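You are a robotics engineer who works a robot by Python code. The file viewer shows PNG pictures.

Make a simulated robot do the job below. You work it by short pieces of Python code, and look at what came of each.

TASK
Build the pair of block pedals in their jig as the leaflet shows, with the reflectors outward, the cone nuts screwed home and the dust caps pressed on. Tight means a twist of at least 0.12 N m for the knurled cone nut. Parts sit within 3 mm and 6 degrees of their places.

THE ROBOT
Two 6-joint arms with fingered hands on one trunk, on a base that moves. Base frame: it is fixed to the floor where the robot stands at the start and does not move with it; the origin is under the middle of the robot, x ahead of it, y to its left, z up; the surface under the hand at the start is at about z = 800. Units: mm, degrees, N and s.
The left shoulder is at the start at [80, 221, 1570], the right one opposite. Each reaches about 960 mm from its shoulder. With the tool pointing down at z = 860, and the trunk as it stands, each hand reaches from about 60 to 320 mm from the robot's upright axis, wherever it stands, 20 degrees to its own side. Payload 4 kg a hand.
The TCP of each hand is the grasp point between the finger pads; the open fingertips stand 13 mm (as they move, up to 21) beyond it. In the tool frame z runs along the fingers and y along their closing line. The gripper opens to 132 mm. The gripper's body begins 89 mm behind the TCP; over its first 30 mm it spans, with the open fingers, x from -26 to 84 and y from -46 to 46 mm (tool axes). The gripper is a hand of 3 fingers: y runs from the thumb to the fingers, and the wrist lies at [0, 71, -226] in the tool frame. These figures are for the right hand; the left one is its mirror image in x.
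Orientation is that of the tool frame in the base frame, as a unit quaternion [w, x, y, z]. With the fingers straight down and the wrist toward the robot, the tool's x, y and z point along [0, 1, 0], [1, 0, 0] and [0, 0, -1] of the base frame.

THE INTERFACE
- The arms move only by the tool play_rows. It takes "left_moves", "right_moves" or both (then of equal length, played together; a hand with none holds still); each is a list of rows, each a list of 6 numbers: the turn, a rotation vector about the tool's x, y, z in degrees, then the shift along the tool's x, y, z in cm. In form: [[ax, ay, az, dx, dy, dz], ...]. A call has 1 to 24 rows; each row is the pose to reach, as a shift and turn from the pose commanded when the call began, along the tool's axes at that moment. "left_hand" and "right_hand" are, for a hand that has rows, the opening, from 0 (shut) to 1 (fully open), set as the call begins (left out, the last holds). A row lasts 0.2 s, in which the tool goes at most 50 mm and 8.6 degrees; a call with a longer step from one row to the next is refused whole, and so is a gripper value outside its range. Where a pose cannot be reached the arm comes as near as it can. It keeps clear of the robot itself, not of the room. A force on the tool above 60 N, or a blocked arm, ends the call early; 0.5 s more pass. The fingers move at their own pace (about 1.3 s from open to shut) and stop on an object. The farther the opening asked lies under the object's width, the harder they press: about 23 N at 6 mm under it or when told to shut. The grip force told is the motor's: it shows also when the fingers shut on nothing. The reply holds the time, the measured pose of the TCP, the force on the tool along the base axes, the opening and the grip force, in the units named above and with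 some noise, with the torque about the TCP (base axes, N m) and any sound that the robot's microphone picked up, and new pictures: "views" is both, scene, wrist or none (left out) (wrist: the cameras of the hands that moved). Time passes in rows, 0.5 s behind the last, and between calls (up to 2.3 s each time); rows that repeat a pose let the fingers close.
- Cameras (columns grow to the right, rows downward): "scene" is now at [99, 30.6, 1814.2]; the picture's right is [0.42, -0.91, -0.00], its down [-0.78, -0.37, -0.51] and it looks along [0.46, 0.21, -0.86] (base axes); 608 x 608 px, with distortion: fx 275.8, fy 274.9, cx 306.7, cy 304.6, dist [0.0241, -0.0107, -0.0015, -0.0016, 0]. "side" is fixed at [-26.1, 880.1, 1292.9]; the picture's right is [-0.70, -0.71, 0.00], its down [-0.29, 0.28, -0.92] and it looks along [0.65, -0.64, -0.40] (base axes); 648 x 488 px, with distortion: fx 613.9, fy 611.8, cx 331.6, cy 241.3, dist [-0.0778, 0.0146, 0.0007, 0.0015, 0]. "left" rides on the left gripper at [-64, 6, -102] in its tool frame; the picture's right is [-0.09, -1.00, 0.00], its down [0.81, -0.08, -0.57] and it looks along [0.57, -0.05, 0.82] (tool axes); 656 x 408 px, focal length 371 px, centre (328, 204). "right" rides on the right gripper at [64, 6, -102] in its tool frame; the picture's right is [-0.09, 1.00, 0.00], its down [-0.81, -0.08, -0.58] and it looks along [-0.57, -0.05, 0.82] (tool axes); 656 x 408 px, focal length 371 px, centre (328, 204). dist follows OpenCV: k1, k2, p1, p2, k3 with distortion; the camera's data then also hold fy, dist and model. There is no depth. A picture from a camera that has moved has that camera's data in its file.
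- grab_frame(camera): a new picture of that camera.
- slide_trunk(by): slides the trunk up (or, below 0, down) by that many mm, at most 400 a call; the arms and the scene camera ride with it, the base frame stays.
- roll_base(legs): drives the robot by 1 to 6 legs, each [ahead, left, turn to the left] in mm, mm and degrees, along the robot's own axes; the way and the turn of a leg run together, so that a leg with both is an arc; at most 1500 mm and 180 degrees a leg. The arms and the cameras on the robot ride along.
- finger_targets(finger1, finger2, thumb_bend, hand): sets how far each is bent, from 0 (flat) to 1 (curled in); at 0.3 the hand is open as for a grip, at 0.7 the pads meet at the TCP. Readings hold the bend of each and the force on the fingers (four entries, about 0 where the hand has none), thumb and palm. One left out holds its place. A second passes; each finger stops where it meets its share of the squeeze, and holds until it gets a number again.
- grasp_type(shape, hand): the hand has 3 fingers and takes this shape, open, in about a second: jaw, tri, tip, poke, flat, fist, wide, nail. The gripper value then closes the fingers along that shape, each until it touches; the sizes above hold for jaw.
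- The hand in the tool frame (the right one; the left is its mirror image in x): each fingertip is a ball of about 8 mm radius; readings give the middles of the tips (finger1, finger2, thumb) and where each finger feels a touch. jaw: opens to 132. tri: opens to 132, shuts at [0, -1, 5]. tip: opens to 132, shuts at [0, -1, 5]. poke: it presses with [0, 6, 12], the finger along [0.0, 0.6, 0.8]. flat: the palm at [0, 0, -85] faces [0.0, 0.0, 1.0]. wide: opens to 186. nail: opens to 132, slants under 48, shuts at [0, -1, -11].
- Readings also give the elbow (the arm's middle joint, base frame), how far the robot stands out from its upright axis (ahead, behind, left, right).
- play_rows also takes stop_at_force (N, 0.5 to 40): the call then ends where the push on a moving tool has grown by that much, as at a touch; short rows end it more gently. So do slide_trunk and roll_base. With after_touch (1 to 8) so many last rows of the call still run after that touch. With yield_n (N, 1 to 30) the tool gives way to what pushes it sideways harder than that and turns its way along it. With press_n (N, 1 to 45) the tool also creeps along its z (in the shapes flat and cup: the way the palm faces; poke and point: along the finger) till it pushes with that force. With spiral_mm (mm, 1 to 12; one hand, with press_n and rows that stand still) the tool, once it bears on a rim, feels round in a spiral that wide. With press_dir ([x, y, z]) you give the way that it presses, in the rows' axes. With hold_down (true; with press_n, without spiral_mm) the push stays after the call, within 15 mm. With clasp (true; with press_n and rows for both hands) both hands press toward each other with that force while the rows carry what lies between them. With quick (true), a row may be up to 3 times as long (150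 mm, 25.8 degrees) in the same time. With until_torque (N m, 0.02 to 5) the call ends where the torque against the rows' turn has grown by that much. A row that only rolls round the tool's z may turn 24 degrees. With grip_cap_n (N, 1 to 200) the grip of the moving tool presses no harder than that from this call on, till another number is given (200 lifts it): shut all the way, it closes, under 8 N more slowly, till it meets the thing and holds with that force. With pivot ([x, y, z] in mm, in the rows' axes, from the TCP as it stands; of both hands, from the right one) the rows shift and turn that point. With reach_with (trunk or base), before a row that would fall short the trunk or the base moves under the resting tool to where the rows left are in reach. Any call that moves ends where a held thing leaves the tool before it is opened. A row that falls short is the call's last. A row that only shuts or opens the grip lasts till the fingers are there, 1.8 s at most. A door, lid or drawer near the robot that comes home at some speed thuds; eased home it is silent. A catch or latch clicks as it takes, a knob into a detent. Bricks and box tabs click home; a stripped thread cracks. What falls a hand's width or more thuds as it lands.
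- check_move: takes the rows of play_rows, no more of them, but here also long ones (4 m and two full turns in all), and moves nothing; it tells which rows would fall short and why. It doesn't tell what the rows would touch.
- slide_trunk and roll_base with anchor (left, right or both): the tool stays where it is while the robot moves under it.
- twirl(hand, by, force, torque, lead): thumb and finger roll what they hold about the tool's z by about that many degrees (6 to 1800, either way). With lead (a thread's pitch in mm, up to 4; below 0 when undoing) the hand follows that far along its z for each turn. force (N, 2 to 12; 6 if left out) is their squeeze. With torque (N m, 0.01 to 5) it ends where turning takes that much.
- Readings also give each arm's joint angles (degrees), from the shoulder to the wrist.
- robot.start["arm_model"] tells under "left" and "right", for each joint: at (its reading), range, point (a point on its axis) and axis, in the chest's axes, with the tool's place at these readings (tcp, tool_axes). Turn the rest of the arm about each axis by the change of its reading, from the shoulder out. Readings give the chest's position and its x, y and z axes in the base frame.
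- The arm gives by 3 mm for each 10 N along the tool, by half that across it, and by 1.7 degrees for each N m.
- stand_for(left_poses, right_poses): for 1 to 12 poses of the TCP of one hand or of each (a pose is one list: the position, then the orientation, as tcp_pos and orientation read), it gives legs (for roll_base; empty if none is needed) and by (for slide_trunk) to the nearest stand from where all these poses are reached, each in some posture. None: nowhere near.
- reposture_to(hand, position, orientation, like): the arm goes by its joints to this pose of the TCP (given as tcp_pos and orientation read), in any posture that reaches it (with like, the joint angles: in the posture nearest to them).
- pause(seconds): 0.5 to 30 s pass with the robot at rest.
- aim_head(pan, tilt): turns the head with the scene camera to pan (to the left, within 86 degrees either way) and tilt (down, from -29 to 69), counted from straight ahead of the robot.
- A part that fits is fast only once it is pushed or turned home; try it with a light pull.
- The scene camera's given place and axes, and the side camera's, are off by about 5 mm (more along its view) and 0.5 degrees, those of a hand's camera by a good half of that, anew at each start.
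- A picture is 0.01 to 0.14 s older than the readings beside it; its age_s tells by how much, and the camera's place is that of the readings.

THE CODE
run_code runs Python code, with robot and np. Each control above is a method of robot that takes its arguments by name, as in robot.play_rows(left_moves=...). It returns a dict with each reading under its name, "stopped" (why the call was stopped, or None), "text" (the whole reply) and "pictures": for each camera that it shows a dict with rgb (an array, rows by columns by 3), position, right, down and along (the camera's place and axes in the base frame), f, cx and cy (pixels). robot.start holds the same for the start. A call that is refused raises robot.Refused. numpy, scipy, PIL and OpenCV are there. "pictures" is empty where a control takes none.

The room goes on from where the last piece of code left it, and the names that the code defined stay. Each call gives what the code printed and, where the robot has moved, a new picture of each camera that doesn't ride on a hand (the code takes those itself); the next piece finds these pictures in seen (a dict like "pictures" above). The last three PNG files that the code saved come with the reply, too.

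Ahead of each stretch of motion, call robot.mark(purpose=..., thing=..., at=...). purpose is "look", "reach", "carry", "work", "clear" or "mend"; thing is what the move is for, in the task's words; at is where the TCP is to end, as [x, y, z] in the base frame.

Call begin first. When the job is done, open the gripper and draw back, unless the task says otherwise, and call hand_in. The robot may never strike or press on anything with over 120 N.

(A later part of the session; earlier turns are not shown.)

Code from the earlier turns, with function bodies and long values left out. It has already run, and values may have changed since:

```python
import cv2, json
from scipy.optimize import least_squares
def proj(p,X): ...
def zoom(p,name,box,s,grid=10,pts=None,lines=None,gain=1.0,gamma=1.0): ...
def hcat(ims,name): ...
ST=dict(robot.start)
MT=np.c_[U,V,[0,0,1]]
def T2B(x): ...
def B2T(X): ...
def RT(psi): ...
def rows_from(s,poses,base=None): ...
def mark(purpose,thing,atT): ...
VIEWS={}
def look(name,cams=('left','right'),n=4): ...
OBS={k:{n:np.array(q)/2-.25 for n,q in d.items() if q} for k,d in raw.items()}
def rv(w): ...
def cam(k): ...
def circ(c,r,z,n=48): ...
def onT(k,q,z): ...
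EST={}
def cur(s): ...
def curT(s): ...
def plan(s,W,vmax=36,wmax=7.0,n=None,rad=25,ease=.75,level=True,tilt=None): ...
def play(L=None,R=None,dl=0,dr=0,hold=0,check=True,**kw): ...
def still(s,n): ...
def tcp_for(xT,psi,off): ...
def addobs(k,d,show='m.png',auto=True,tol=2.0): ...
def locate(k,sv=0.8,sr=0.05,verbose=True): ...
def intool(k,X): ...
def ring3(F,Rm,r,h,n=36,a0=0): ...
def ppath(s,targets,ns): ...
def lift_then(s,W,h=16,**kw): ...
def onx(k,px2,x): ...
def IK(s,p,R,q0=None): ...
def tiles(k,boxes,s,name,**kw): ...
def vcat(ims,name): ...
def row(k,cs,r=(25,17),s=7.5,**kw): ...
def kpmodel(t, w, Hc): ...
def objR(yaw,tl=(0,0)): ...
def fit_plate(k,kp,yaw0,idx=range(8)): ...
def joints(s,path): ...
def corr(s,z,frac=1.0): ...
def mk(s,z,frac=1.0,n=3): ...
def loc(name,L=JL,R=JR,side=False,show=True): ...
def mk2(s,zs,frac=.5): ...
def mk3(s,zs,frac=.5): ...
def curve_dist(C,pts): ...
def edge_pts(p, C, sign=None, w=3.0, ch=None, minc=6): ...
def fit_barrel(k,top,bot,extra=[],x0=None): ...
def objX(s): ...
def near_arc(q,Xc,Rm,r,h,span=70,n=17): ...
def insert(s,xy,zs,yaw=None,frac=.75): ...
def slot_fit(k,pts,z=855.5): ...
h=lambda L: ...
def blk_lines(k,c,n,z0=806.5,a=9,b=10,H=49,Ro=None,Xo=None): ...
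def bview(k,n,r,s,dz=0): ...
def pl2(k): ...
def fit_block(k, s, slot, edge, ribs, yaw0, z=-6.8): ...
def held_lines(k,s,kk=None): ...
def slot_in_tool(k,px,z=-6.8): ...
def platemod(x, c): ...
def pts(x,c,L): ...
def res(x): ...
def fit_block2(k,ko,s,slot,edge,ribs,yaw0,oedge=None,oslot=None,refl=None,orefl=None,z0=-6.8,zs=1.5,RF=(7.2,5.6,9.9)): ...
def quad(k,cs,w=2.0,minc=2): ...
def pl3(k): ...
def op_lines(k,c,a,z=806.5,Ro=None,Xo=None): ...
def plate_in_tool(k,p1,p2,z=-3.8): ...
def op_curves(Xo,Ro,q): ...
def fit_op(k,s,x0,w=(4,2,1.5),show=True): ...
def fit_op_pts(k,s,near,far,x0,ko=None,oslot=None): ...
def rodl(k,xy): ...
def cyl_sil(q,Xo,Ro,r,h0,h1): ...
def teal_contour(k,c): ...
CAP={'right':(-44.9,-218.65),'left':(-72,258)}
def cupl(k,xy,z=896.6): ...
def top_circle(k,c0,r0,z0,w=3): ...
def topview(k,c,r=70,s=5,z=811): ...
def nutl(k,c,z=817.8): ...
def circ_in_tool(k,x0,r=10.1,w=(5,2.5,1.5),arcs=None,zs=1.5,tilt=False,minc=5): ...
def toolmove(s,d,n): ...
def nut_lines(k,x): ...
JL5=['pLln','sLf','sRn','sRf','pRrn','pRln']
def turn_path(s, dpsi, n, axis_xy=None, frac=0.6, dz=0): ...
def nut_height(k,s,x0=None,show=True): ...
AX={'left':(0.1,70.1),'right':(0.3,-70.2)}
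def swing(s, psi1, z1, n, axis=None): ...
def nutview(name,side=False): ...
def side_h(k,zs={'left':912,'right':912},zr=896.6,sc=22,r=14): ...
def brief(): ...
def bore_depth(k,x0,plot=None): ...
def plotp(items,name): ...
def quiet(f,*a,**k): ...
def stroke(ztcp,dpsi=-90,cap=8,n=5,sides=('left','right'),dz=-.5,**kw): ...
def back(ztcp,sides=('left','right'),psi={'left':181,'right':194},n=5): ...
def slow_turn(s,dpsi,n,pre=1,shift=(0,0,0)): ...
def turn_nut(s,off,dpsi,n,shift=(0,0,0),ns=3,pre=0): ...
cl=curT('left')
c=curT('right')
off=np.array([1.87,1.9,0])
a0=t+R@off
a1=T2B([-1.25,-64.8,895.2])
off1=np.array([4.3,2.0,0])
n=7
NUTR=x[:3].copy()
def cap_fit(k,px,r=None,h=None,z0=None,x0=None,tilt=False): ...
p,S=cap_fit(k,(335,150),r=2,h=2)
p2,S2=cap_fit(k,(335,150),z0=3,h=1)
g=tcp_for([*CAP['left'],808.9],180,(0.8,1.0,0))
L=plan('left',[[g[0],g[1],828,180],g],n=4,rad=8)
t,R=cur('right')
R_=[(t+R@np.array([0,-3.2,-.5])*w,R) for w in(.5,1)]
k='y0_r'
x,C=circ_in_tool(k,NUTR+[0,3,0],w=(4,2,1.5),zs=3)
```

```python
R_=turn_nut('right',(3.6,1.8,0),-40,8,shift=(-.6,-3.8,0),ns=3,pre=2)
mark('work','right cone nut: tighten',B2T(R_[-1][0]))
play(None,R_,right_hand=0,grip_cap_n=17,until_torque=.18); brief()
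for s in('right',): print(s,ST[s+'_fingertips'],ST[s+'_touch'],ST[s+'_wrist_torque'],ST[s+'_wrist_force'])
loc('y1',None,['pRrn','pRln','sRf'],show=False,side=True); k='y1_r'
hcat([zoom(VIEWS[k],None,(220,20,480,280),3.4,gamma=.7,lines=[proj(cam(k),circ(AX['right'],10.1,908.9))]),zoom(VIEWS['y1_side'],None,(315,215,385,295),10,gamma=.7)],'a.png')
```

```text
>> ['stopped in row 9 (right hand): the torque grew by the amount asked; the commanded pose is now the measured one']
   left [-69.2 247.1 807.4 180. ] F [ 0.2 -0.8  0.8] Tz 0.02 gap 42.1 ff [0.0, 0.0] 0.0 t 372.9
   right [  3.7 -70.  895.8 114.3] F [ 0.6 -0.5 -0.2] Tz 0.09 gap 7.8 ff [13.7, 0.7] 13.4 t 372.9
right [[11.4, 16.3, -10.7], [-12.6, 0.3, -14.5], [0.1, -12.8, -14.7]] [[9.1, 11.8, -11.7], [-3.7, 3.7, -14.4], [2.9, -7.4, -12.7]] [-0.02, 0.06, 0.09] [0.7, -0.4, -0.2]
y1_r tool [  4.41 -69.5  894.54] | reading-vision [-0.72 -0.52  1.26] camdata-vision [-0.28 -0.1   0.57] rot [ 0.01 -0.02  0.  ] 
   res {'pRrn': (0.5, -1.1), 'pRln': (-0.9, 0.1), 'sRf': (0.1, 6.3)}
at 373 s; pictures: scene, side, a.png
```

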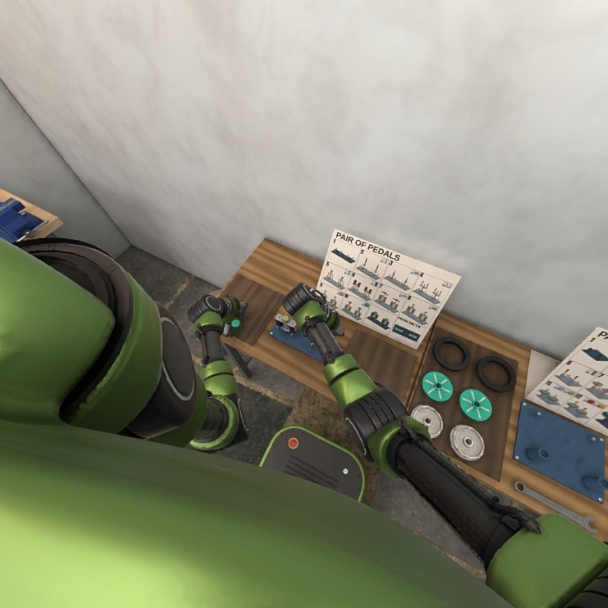

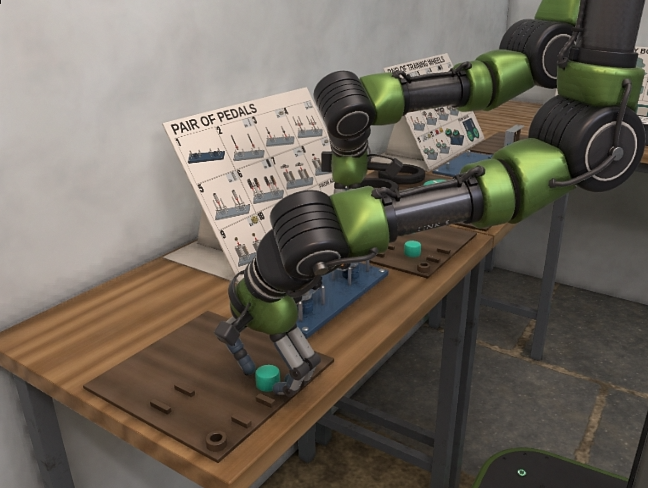

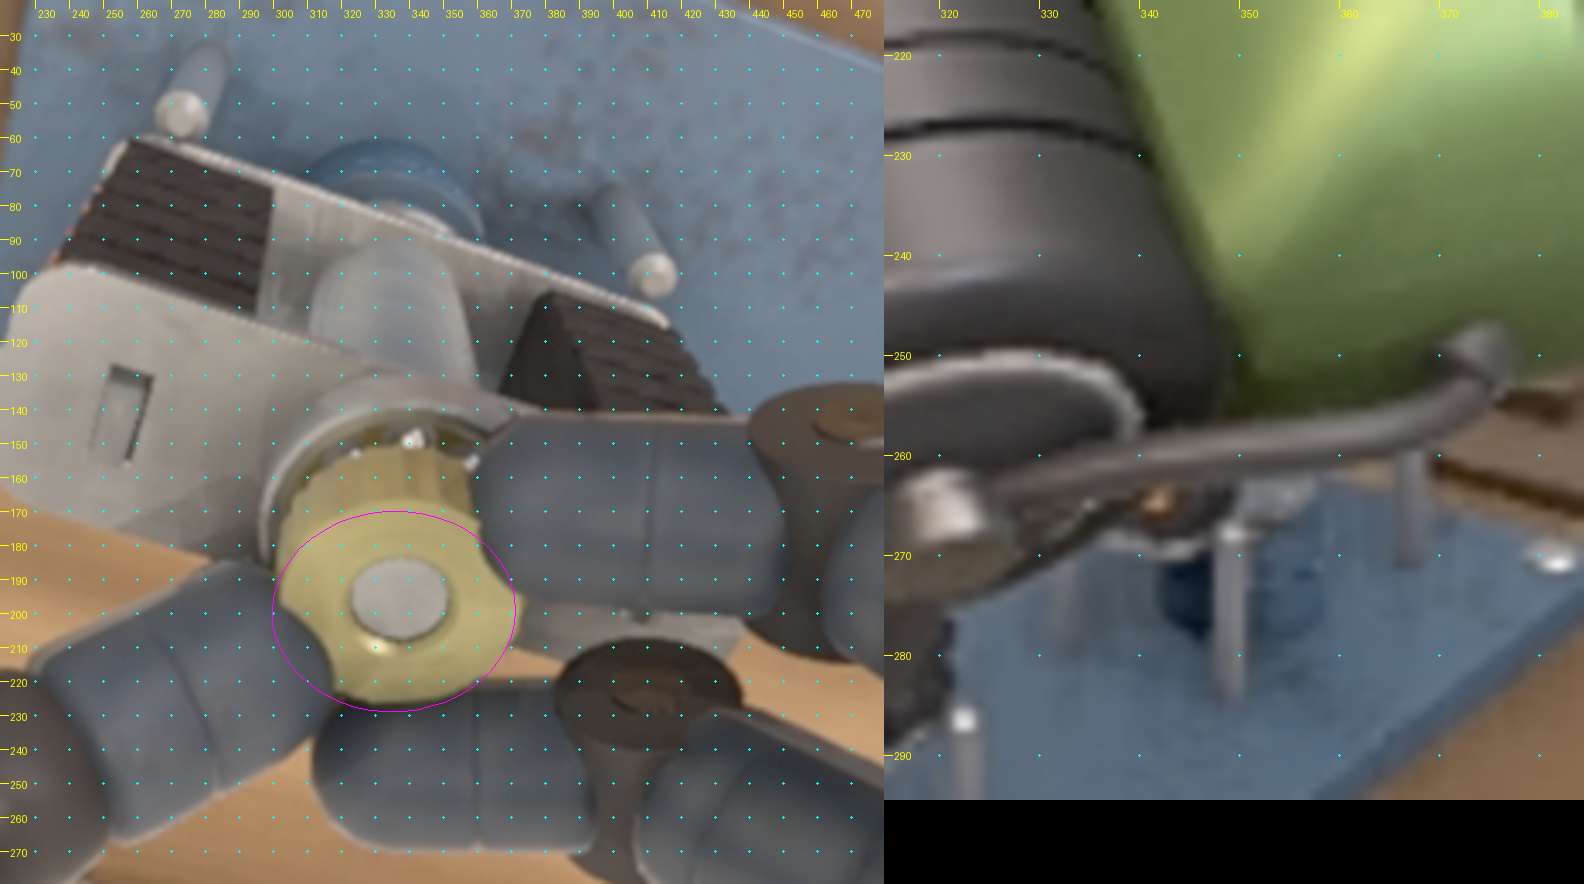

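```python
R_=turn_nut('right',(4.8,2.0,0),-18,5,shift=(.6,0,0))
mark('work','right cone nut: tighten (left hand: grip the dust cap)',B2T(R_[-1][0]))
play(still('left',5),R_,left_hand=0,grip_cap_n=17,until_torque=.11); brief()
for s in('left','right',): print(s,ST[s+'_fingertips'],ST[s+'_touch'],ST[s+'_wrist_torque'],ST[s+'_wrist_force'])
loc('y2',None,['pRrn','pRln','pLrn'],show=False); k='y2_r'; look('y2',('left',))
hcat([zoom(VIEWS['y2_l'],None,(220,100,440,300),3.8,gamma=.8),zoom(VIEWS[k],None,(220,20,480,280),2.92,gamma=.7,lines=[proj(cam(k),circ(AX['right'],10.1,908.9))])],'a.png')
g=tcp_for([*CAP['right'],840],150,(0,1,0))
for psi in(130,145,160,180):
    for z in(840,808):
        g=tcp_for([*CAP['right'],z],psi,(0,1,0)); print(psi,z,robot.check_move(right_moves=rows_from('right',[(T2B(g[:3]),RT(psi))],cur('right')))['text'][:120].replace('\n',' '))
```

```text
>> ['stopped in row 4 (right hand): the torque grew by the amount asked; the commanded pose is now the measured one']
   left [-69.2 247.  807.4 180. ] F [0.1 0.2 0.1] Tz -0.02 gap 23.3 ff [1.7, 1.1] 2.6 t 374.1
   right [  4.1 -71.5 895.  108.1] F [1.6 1.5 0. ] Tz 0.08 gap 7.8 ff [15.3, 0.7] 14.5 t 374.1
left [[-12.2, 20.1, -9.8], [12.2, 20.1, -10.5], [-0.3, -21.2, -12.0]] [[-8.1, 13.9, -10.4], [7.6, 13.5, -10.1], [-1.5, -14.4, -11.9]] [-0.05, -0.01, -0.02] [0.1, 0.2, 0.1]
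right [[11.4, 16.3, -10.7], [-12.2, 0.6, -14.4], [0.1, -12.8, -14.7]] [[9.1, 11.9, -10.8], [-3.8, 4.4, -14.1], [2.8, -8.1, -12.6]] [0.01, 0.05, 0.08] [1.2, 1.8, 0.0]
y2_r tool [  4.94 -70.52 894.32] | reading-vision [-0.87 -1.01  0.68] camdata-vision [ 0.13 -2.59 -0.26] rot [-0.   -0.    0.02] 
   res {'pRrn': (0.1, 0.1), 'pRln': (-0.1, 0.3), 'pLrn': (0.1, -0.4)}
130 840 every row is in reach right fingertips at the last pose, as now bent (base frame): [[605.0, 38.0, 850.0], [631.0, 48.0, 
130 808 every row is in reach right fingertips at the last pose, as now bent (base frame): [[605.0, 38.0, 818.0], [631.0, 48.0, 
145 840 every row is in reach right fingertips at the last pose, as now bent (base frame): [[605.0, 33.0, 850.0], [628.0, 49.0, 
145 808 every row is in reach right fingertips at the last pose, as now bent (base frame): [[605.0, 33.0, 818.0], [628.0, 50.0, 
160 840 every row is in reach right fingertips at the last pose, as now bent (base frame): [[607.0, 28.0, 850.0], [625.0, 50.0, 
160 808 every row is in reach right fingertips at the last pose, as now bent (base frame): [[607.0, 29.0, 818.0], [625.0, 50.0, 
180 840 every row is in reach right fingertips at the last pose, as now bent (base frame): [[612.0, 23.0, 850.0], [621.0, 50.0, 
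180 808 every row is in reach right fingertips at the last pose, as now bent (base frame): [[612.0, 24.0, 818.0], [621.0, 50.0,
at 374 s; pictures: scene, side, a.png
```

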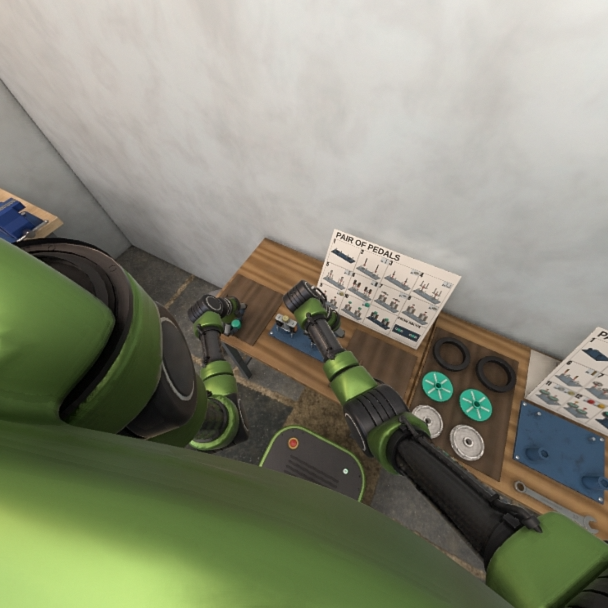

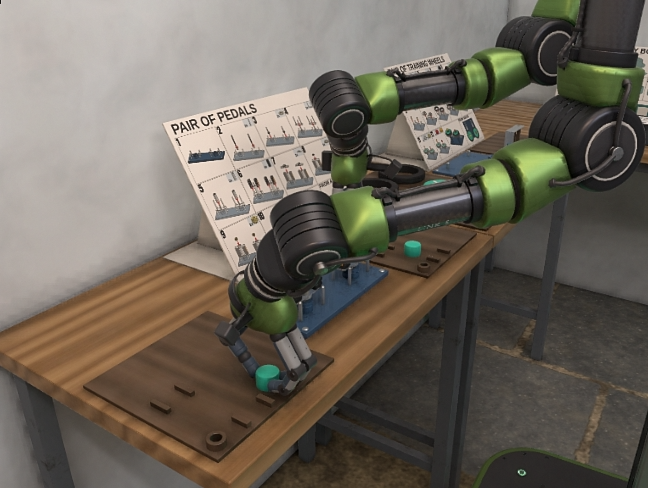

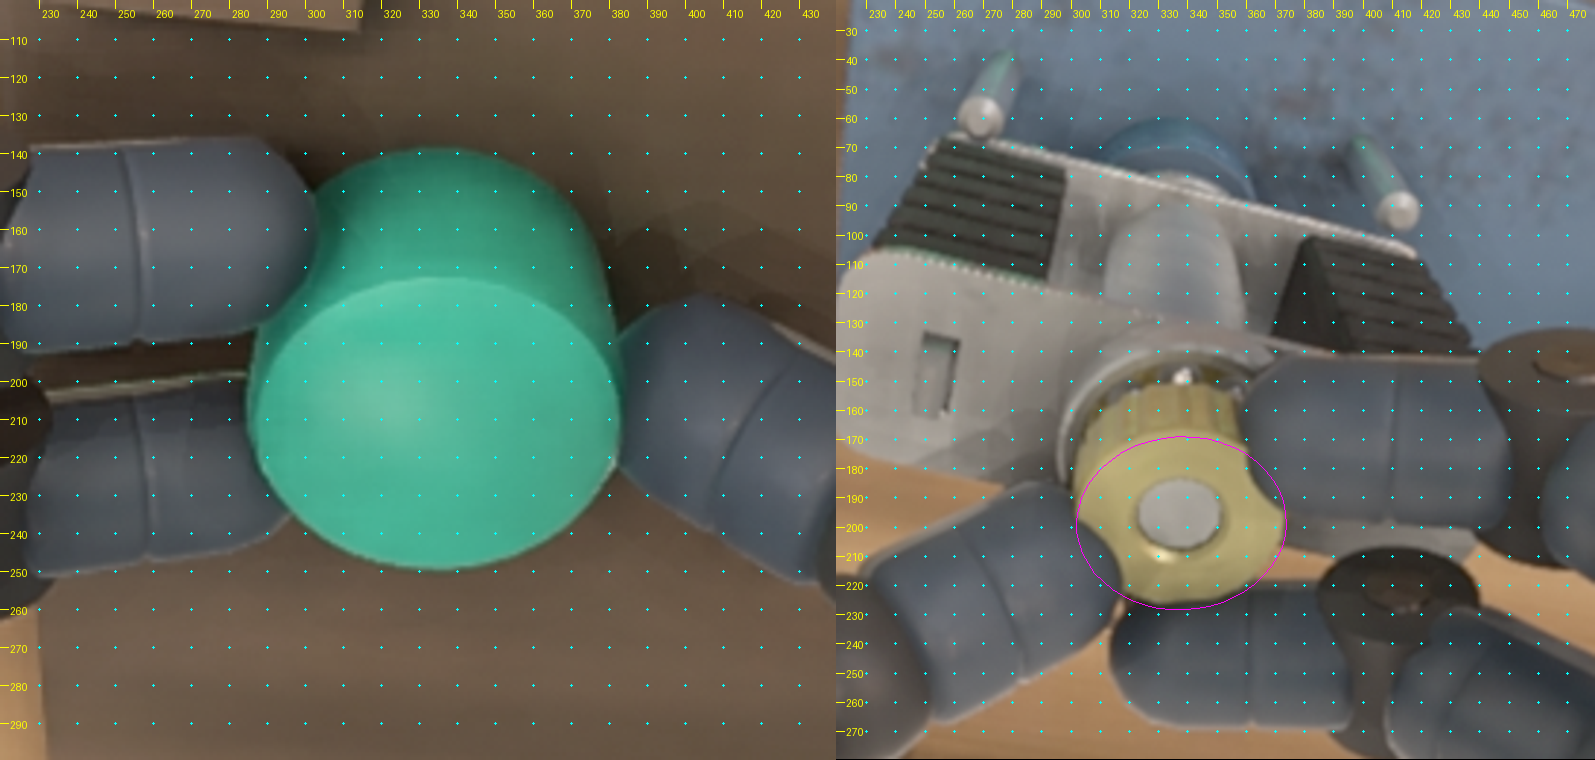

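```python
EST.pop('left',None)
cl=curT('left'); g=tcp_for([*AX['left'],941],180,(0.5,1.0,0))
L=still('left',1)+plan('left',[[cl[0],cl[1],850,180],[-50,195,945,180],[-12,100,945,180],g],rad=35)
cr=curT('right'); gr=tcp_for([*CAP['right'],840],180,(0,1.0,0))
R_=still('right',1)+plan('right',[[cr[0],cr[1],930,cr[3]+4],[-25,-160,930,150],[gr[0],gr[1],880,178],gr],rad=30)
print(len(L),len(R_))
mark('carry','left dust cap (right hand: reach for the right dust cap)',g)
play(L,R_,left_hand=0,right_hand=.32,grip_cap_n=13); brief()
loc('y3',JL5,None,show=True,side=True); look('y3',('right',))
hcat([zoom(VIEWS['y3_l'],None,(180,0,480,300),2.7,grid=20,gamma=.8),zoom(VIEWS['y3_r'],None,(180,0,480,300),2.7,grid=20,gamma=.8)],'a.png')
```

```text
12 15
   left [  0.4  70.1 942.6 180. ] F [0.7 0.2 0.6] Tz -0.01 gap 22.2 ff [6.3, 5.6] 10.9 t 379.0
   right [ -43.6 -220.1  839.5  180. ] F [ 0.7  0.1 -0.5] Tz 0.0 gap 42.7 ff [0.0, 0.0] 0.0 t 379.0
y3_l tool [  0.39  69.91 941.19] | reading-vision [-0.    0.22  1.41] camdata-vision [-0.71 -0.18  0.16] rot [ 0.02  0.01 -0.04] 
   res {'pLln': (0.8, 0.0), 'sRn': (-0.2, -0.7), 'sRf': (-0.2, -0.4), 'pRrn': (0.3, 0.1), 'pRln': (-2.6, 0.8)}
at 379 s; pictures: scene, side, m.png, a.png
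```

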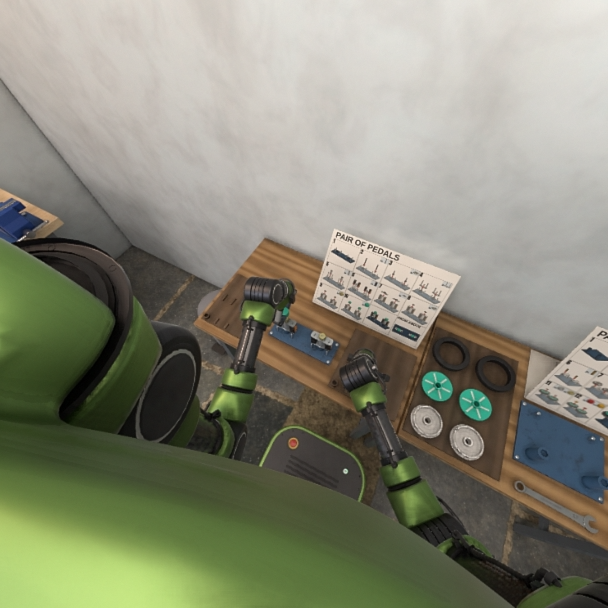

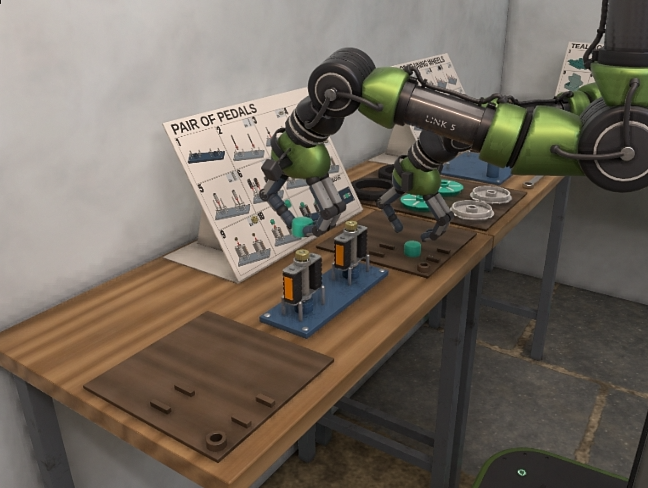

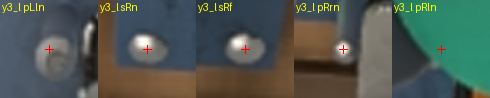

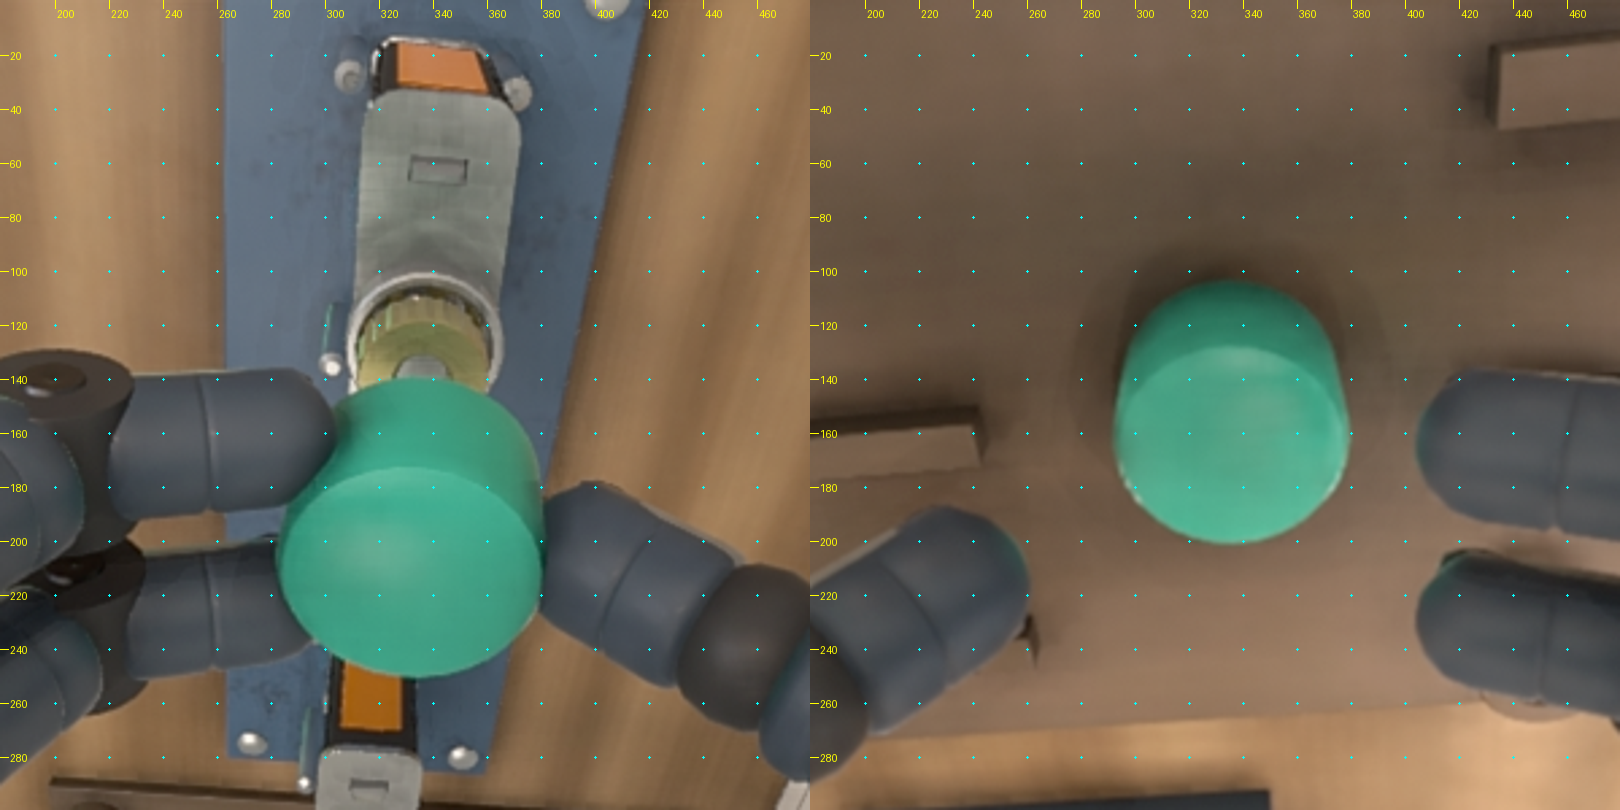

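```python
k='y3_l'; OBS[k].pop('pRln',None); addobs(k,['pLrn']); locate(k)
def cap_in_tool(k,px,x0=(0,1.5,0.5),excl=None,st=4.):
    q=cam(k); t,R=q['tool']; E=teal_contour(k,px)
    if excl is not None: E=E[~excl(E)]
    def pose_(p): return t+R@p[:3], R@rv(np.radians([p[3],p[4],0]))@np.diag([1,-1,-1.])
    def sil(p): X,Ro=pose_(p); return cyl_sil(q,X,Ro,15.05,0,19.8)
    p0=np.r_[x0,0,0]; f=lambda p:np.r_[curve_dist(sil(p),E),(p[2]-x0[2])/.7,p[3:]/st]
    s_=least_squares(f,p0,loss='soft_l1',f_scale=.5); print(k,'cap bottom in tool',np.round(s_.x,2),'rms',np.sqrt(np.mean(s_.fun**2)).round(2)); return s_.x,sil(s_.x),E
pl_,S,E=cap_in_tool(k,(335,200),excl=lambda E:(E[:,0]<308)&(E[:,1]>146)&(E[:,1]<196))
cap_in_tool('y2_l',(335,200),excl=lambda E:(E[:,0]<308)&(E[:,1]>146)&(E[:,1]<196)); cap_in_tool('y0_l',(335,200))
def cup_fit(k,X0,span=100,r=12.85,z=896.6):
    q=cam(k); X=np.array(X0[:2],float)
    for w in(3,1.5):
        E=edge_pts(VIEWS[k],near_arc(q,T2B([*X,z]),MT,r,0,span=span),w=w,minc=5).reshape(-1,2)
        s_=least_squares(lambda X:curve_dist(proj(q,circ(X,r,z)),E),X,loss='soft_l1',f_scale=.5); X=s_.x
    print(k,'cup',np.round(X,2),'rms',np.sqrt(np.mean(s_.fun**2)).round(2)); return X
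X0=onT(k,(337,127),896.6); print(X0)
cupL=cup_fit(k,X0); print('prong',onT(k,(341.7,63),894.5))
pr_,Sr=cap_fit('y3_r',(335,160),r=2,h=2); pr2,_=cap_fit('y3_r',(335,160),z0=3,h=1); print(B2T(cam('y3_r')['tool'][0]),intool('y3_r',T2B(pr_[:3])),intool('y3_r',T2B(pr2[:3])))
hcat([zoom(VIEWS[k],None,(270,50,400,260),5,gamma=.8,lines=[S,proj(cam(k),circ(cupL,12.85,896.6)),proj(cam(k),circ(cupL,10.1,908.9))]),zoom(VIEWS['y3_r'],None,(270,50,400,260),5,gamma=.8,lines=[Sr])],'a.png')
```

```text
y3_l tool [  0.39  70.09 940.81] | reading-vision [-0.    0.04  1.79] camdata-vision [-0.71 -0.36  0.55] rot [ 0.01  0.   -0.03] 
   res {'pLln': (0.7, 0.5), 'sRn': (-0.3, -0.4), 'sRf': (-0.2, -0.1), 'pRrn': (0.2, 0.5), 'pLrn': (-0.4, -2.0)}
y3_l cap bottom in tool [-0.   1.5  0.1  0.   0. ] rms 1.31
y2_l cap bottom in tool [0.01 1.5  0.1  0.   0.  ] rms 1.83
y0_l cap bottom in tool [0.  1.5 0.5 0.  0. ] rms 2.9
[  1.39  69.97 896.6 ]
y3_l cup [ 1.45 69.17] rms 0.28
prong [  0.36  96.76 894.5 ]
y3_r [ -44.74 -220.17  806.5    14.82   19.52    0.      0.  ] rms 0.79
y3_r [ -44.72 -220.59  807.02   14.93   19.79    0.      0.  ] rms 0.93
[ -43.58 -220.58  839.91] [-0.33  1.38 33.4 ] [ 0.1   1.37 32.88]
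at 379 s; pictures: a.png
```

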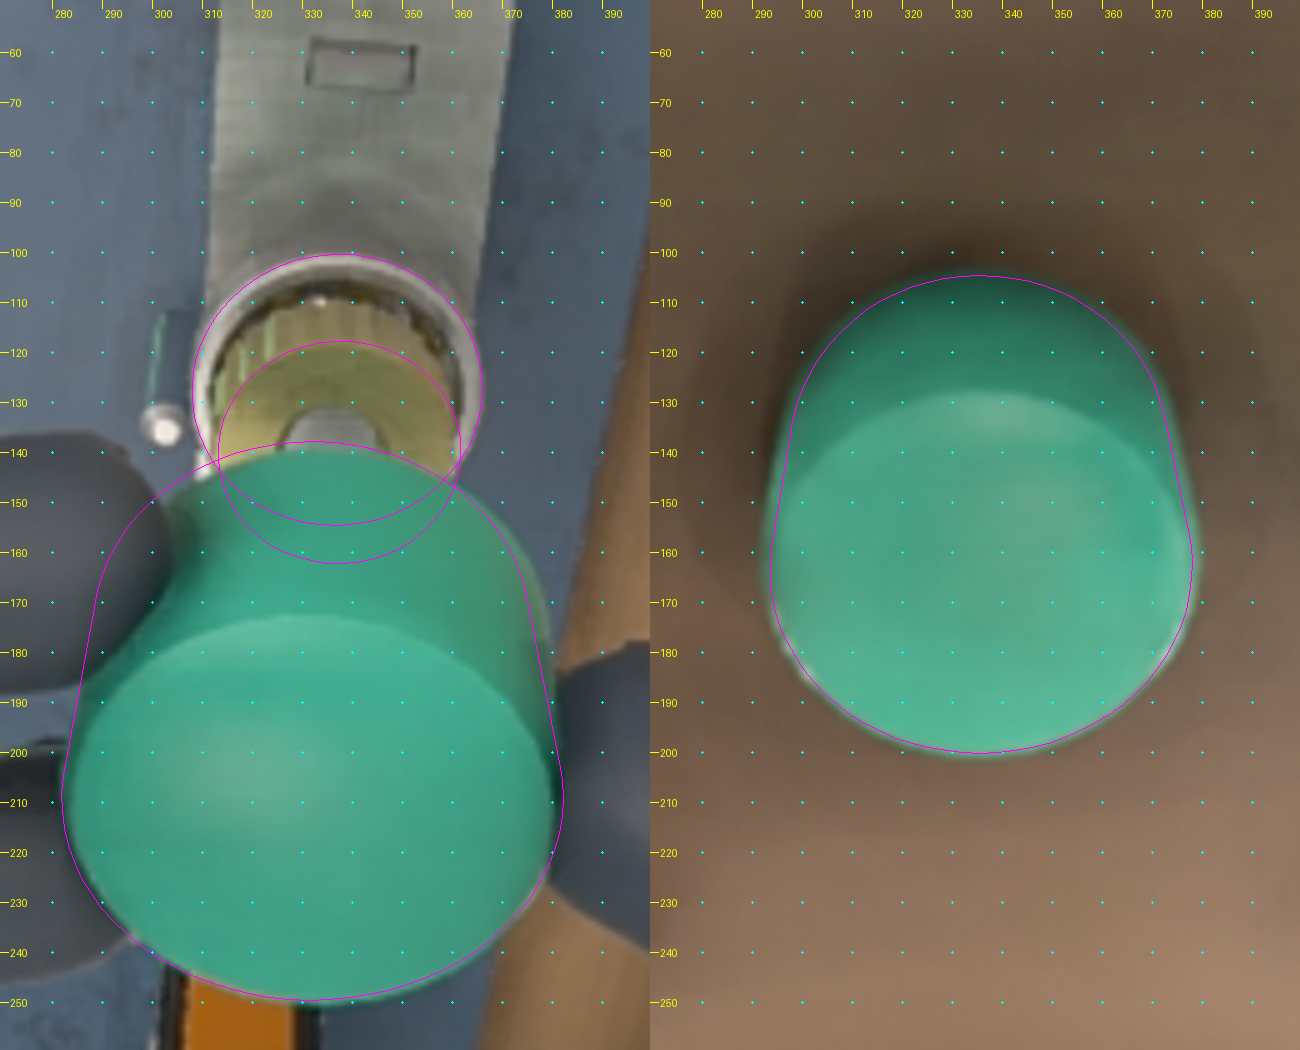

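```python
def sil64(q,X,Ro,r,h0,h1):
    P_=np.r_[proj(q,ring3(X,Ro,r,h0,90)),proj(q,ring3(X,Ro,r,h1,90))]; H=P_[cv2.convexHull(P_.astype(np.float32),returnPoints=False)[:,0]]; return np.r_[H,H[:1]]
def cap_in_tool(k,x0=(0,1.5,0.5,0,0),excl=None,st=6.,sz=.5,r=15.,rt=14.7,h=19.8):
    q=cam(k); t,R=q['tool']; p=np.array(x0,float); z0=p[2]
    def pose_(p): return t+R@p[:3], R@rv(np.radians([p[3],p[4],0]))@np.diag([1,-1,-1.])
    def sil(p): X,Ro=pose_(p); return sil64(q,X,Ro,r,0,h-.3)
    def top(p): X,Ro=pose_(p); return near_arc(q,X,Ro,rt,h,span=60)
    for w in(5,3,2):
        S=sil(p); d=np.r_[0,np.cumsum(np.linalg.norm(np.diff(S,axis=0),axis=1))]; ss=np.arange(0,d[-1],3.); S=np.c_[np.interp(ss,d,S[:,0]),np.interp(ss,d,S[:,1])]
        E=edge_pts(VIEWS[k],S,w=w,minc=6).reshape(-1,2)
        if excl is not None: E=E[~excl(E)]
        E2=edge_pts(VIEWS[k],top(p),w=w,minc=3).reshape(-1,2)
        s_=least_squares(lambda p:np.r_[curve_dist(sil(p),E),curve_dist(top(p),E2),(p[2]-z0)/sz*3,p[3:]/st],p,loss='soft_l1',f_scale=.5); p=s_.x
    print(k,'cap bottom in tool',np.round(p,2),'rms',np.sqrt(np.mean(s_.fun**2)).round(2),len(E),len(E2)); return p,[sil(p),top(p)],np.r_[E,E2]
exL=lambda E:((E[:,0]<308)&(E[:,1]>146)&(E[:,1]<198))
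p0_,C0,E0=cap_in_tool('y0_l',(0,.5,1.0,0,0))
p2_,C2,E2=cap_in_tool('y2_l',(0,1,1.0,0,0),excl=exL)
pl_,C3,E3=cap_in_tool('y3_l',(0,1.5,.7,0,0),excl=exL)
hcat([zoom(VIEWS['y0_l'],None,(270,125,400,260),6,gamma=.8,lines=C0),zoom(VIEWS['y3_l'],None,(270,125,400,260),6,gamma=.8,lines=C3)],'a.png')
print(ST['left_fingertips'],ST['left_touch'])
```

```text
y0_l cap bottom in tool [-0.5   0.37  0.58 -0.38 -2.01] rms 0.65 112 17
y2_l cap bottom in tool [ 0.21  0.43  0.67  0.94 -1.91] rms 0.65 91 17
y3_l cap bottom in tool [ 0.25  0.17  0.17  4.15 -1.71] rms 0.69 87 17
[[-11.2, 18.9, -9.8], [12.0, 19.1, -10.9], [-0.6, -18.4, -14.1]] [[-8.6, 15.1, -9.4], [7.0, 13.8, -6.7], [-1.0, -13.0, -11.9]]
at 379 s; pictures: a.png
```

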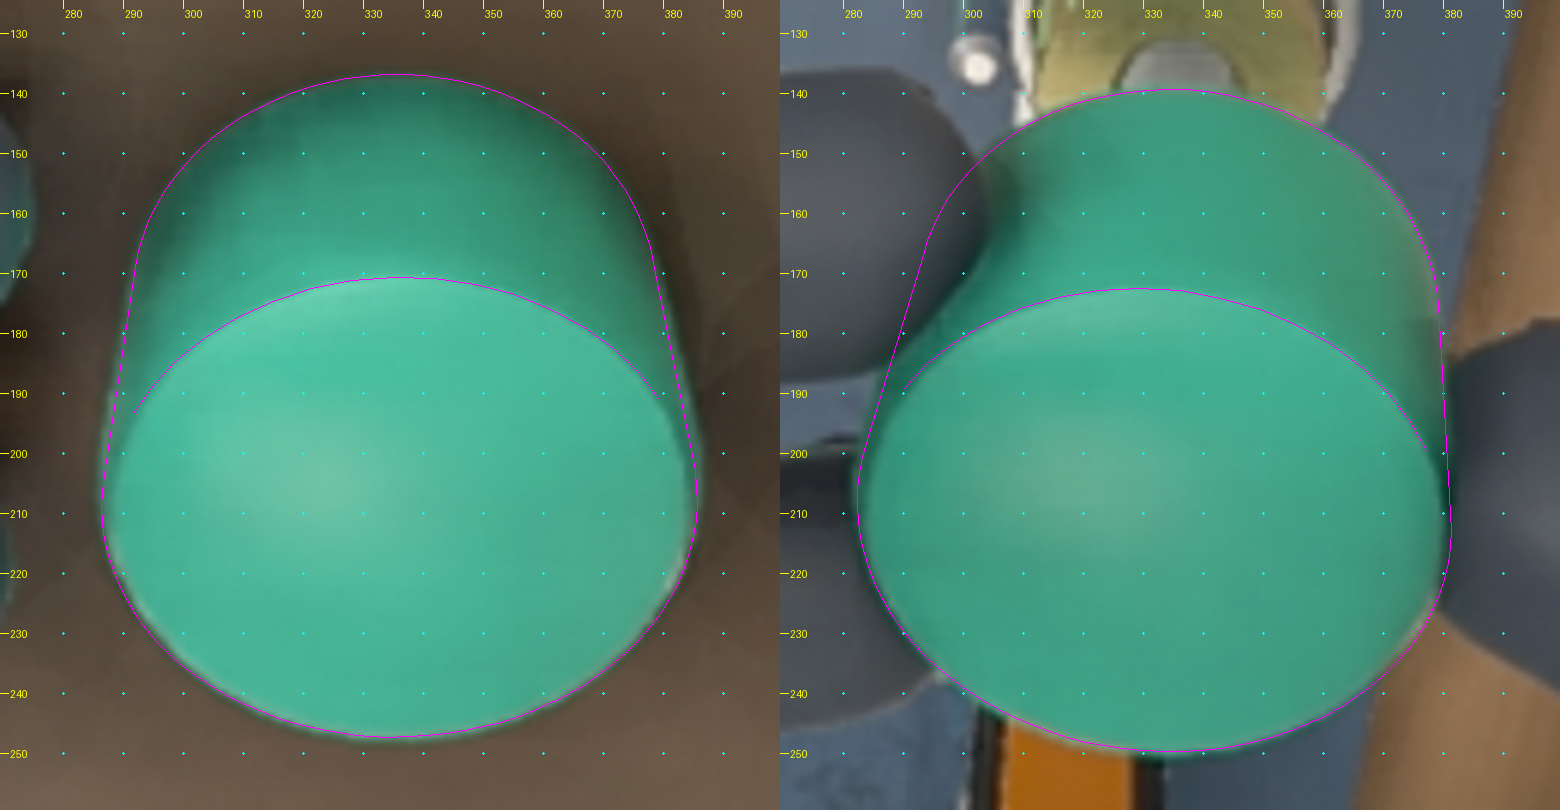

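```python
def cap_pose(p,X,psi=180,bias=(0,0)):
    # tool pose that puts the held cap level with its bottom centre at X (frame T)
    R=RT(psi)@rv(np.radians([p[3]-bias[0],p[4]-bias[1],0])).T; return T2B(X)-R@p[:3],R
BI={'left':(-.38,-2.0)}
t,R=cam('y3_l')['tool']; EST['left']=(ST['time_s'],t,R)
t,R=cam('y3_r')['tool']; EST['right']=(ST['time_s'],t,R)
L=ppath('left',[cap_pose(pl_,[1.2,69.3,913],bias=BI['left'])],[4])
gr=tcp_for([-44.74,-220.2,808.2],180,(-.3,.9,0)); R_=plan('right',[gr],n=4)
mark('carry','left dust cap (right hand: reach for the right dust cap)',B2T(L[-1][0]))
play(L,R_); brief()
loc('y4',['pLln','sLf','sRn','sRf','pRrn'],None,show=True,side=True); look('y4',('right',))
k='y4_l'; pl_,C3,E3=cap_in_tool(k,pl_,excl=exL); t,R=cam(k)['tool']; print('cap bottom',B2T(t+R@pl_[:3]))
cupL=cup_fit(k,cupL,span=70)
pr0,Cr,_=cap_in_tool('y4_r',(-.3,.9,1.2,0,0))
hcat([zoom(VIEWS[k],None,(270,80,400,260),5.5,gamma=.8,lines=C3+[proj(cam(k),circ(cupL,12.85,896.6))]),zoom(VIEWS['y4_r'],None,(250,80,420,260),5.5,gamma=.8,lines=Cr)],'a.png')
```

```text
   left [  0.9  69.8 914.2 179.9] F [-0.6  0.6 -0.9] Tz -0.05 gap 21.9 ff [6.2, 5.5] 11.0 t 380.3
   right [ -45.1 -219.4  807.7  180. ] F [ 0.6 -0.   2.3] Tz 0.0 gap 42.7 ff [0.0, 1.5] 0.0 t 380.3
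y4_l tool [  0.54  69.49 914.21] | reading-vision [ 0.39  0.32 -0.01] camdata-vision [-0.08  1.84  0.76] rot [-0.    0.01 -0.03] 
   res {'pLln': (0.5, 0.2), 'sLf': (-0.2, -0.1), 'sRn': (-0.5, -0.3), 'sRf': (-0.5, -0.2), 'pRrn': (0.3, 0.5)}
y4_l cap bottom in tool [-0.21  0.11 -0.02  3.01 -2.08] rms 0.7 90 17
cap bottom [  0.43  69.7  914.23]
y4_l cup [ 1.99 68.28] rms 0.44
y4_r cap bottom in tool [ 1.54  0.32  0.03 -0.36  1.85] rms 0.92 121 17
at 380 s; pictures: scene, side, m.png, a.png
```

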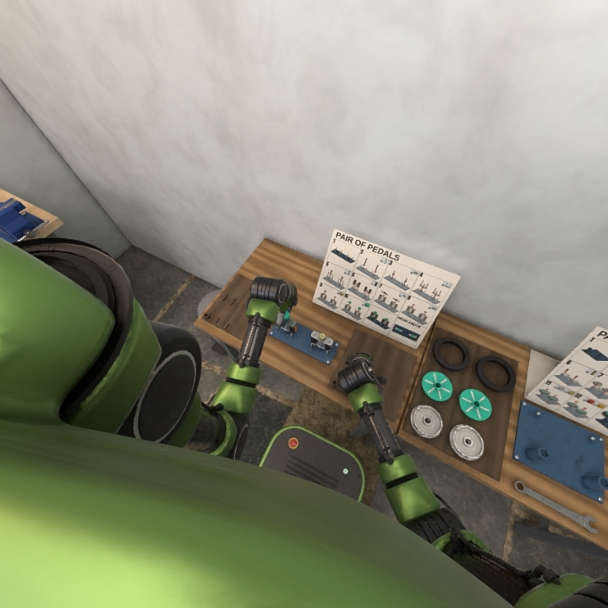

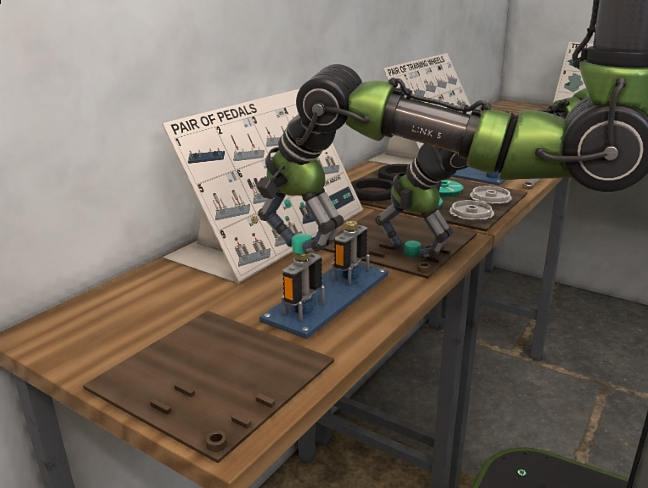

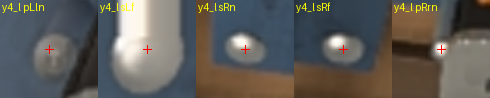

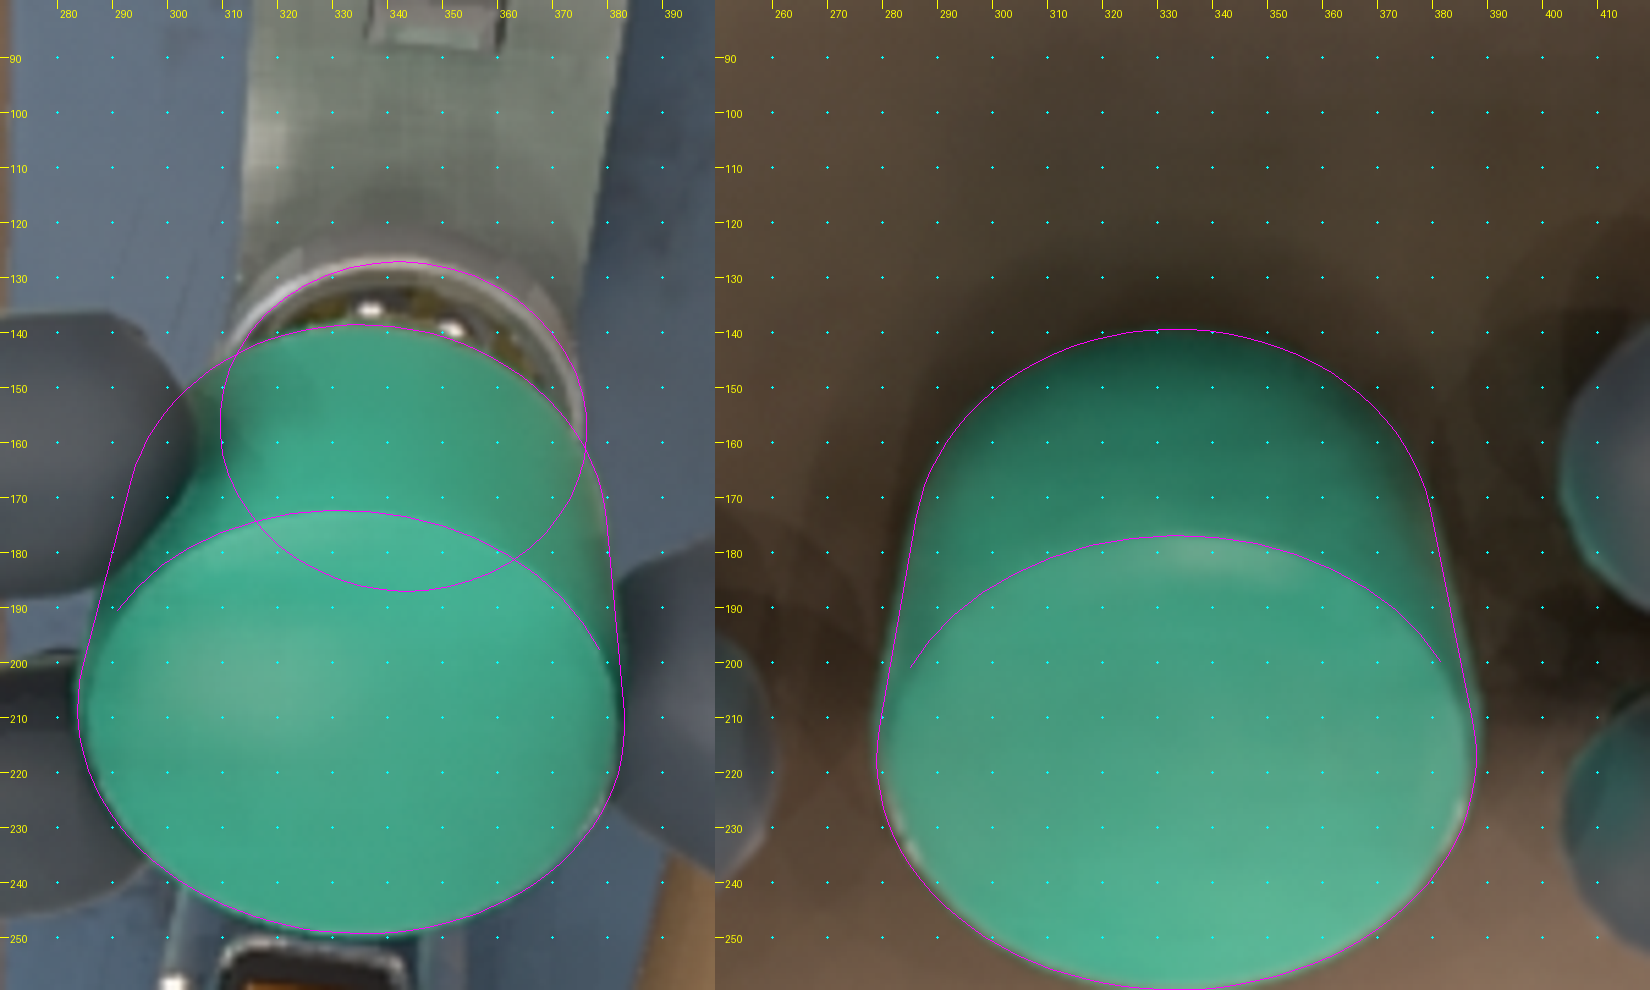

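```python
t,R=cur('left'); Xb=B2T(t+R@pl_[:3])
p1=cap_pose(pl_,[1.45,68.95,905],bias=BI['left']); p2=cap_pose(pl_,[1.45,68.95,888.5],bias=BI['left'])
L=ppath('left',[p1],[2])+[(p1[0]+(p2[0]-p1[0])*i/5,p2[1]) for i in range(1,6)]
mark('carry','left dust cap: set it on the cup',B2T(L[-1][0]))
play(L,still('right',len(L)),right_hand=0,grip_cap_n=13,stop_at_force=6); brief()
loc('y5',['pLln','sRn','sRf','pRrn'],None,show=False,side=True); look('y5',('right',))
k='y5_l'; pl5,C3,E3=cap_in_tool(k,pl_,excl=exL); t,R=cam(k)['tool']; print('cap bottom',B2T(t+R@pl5[:3]))
hcat([zoom(VIEWS[k],None,(260,80,410,260),5,gamma=.8,lines=C3),zoom(VIEWS['y5_side'],None,(270,235,335,305),12,gamma=.8)],'a.png')
```

```text
>> ["stopped in row 7 (left hand): the force on the tool changed by as much as was asked; the commanded pose now lies on the row's line, as far along as the tool got"]
   left [  3.9  68.3 896.7 179.9] F [ 0.1 -0.1  0.4] Tz -0.03 gap 22.9 ff [6.5, 6.1] 11.1 t 382.2
   right [ -43.7 -218.7  806.2  180. ] F [-1.  -0.6 -0.1] Tz 0.02 gap 23.7 ff [3.6, 4.3] 7.8 t 382.2
y5_l tool [  3.3   68.22 897.09] | reading-vision [ 0.59  0.13 -0.39] camdata-vision [-0.84  0.38  0.85] rot [ 0.01  0.01 -0.01] 
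   res {'pLln': (0.0, 0.1), 'sRn': (-0.4, -0.2), 'sRf': (-0.2, -0.3), 'pRrn': (0.5, 0.5)}
y5_l cap bottom in tool [-0.43 -0.05 -0.42  1.64 -3.42] rms 0.72 92 17
cap bottom [  3.38  68.65 897.51]
at 382 s; pictures: scene, side, a.png
```

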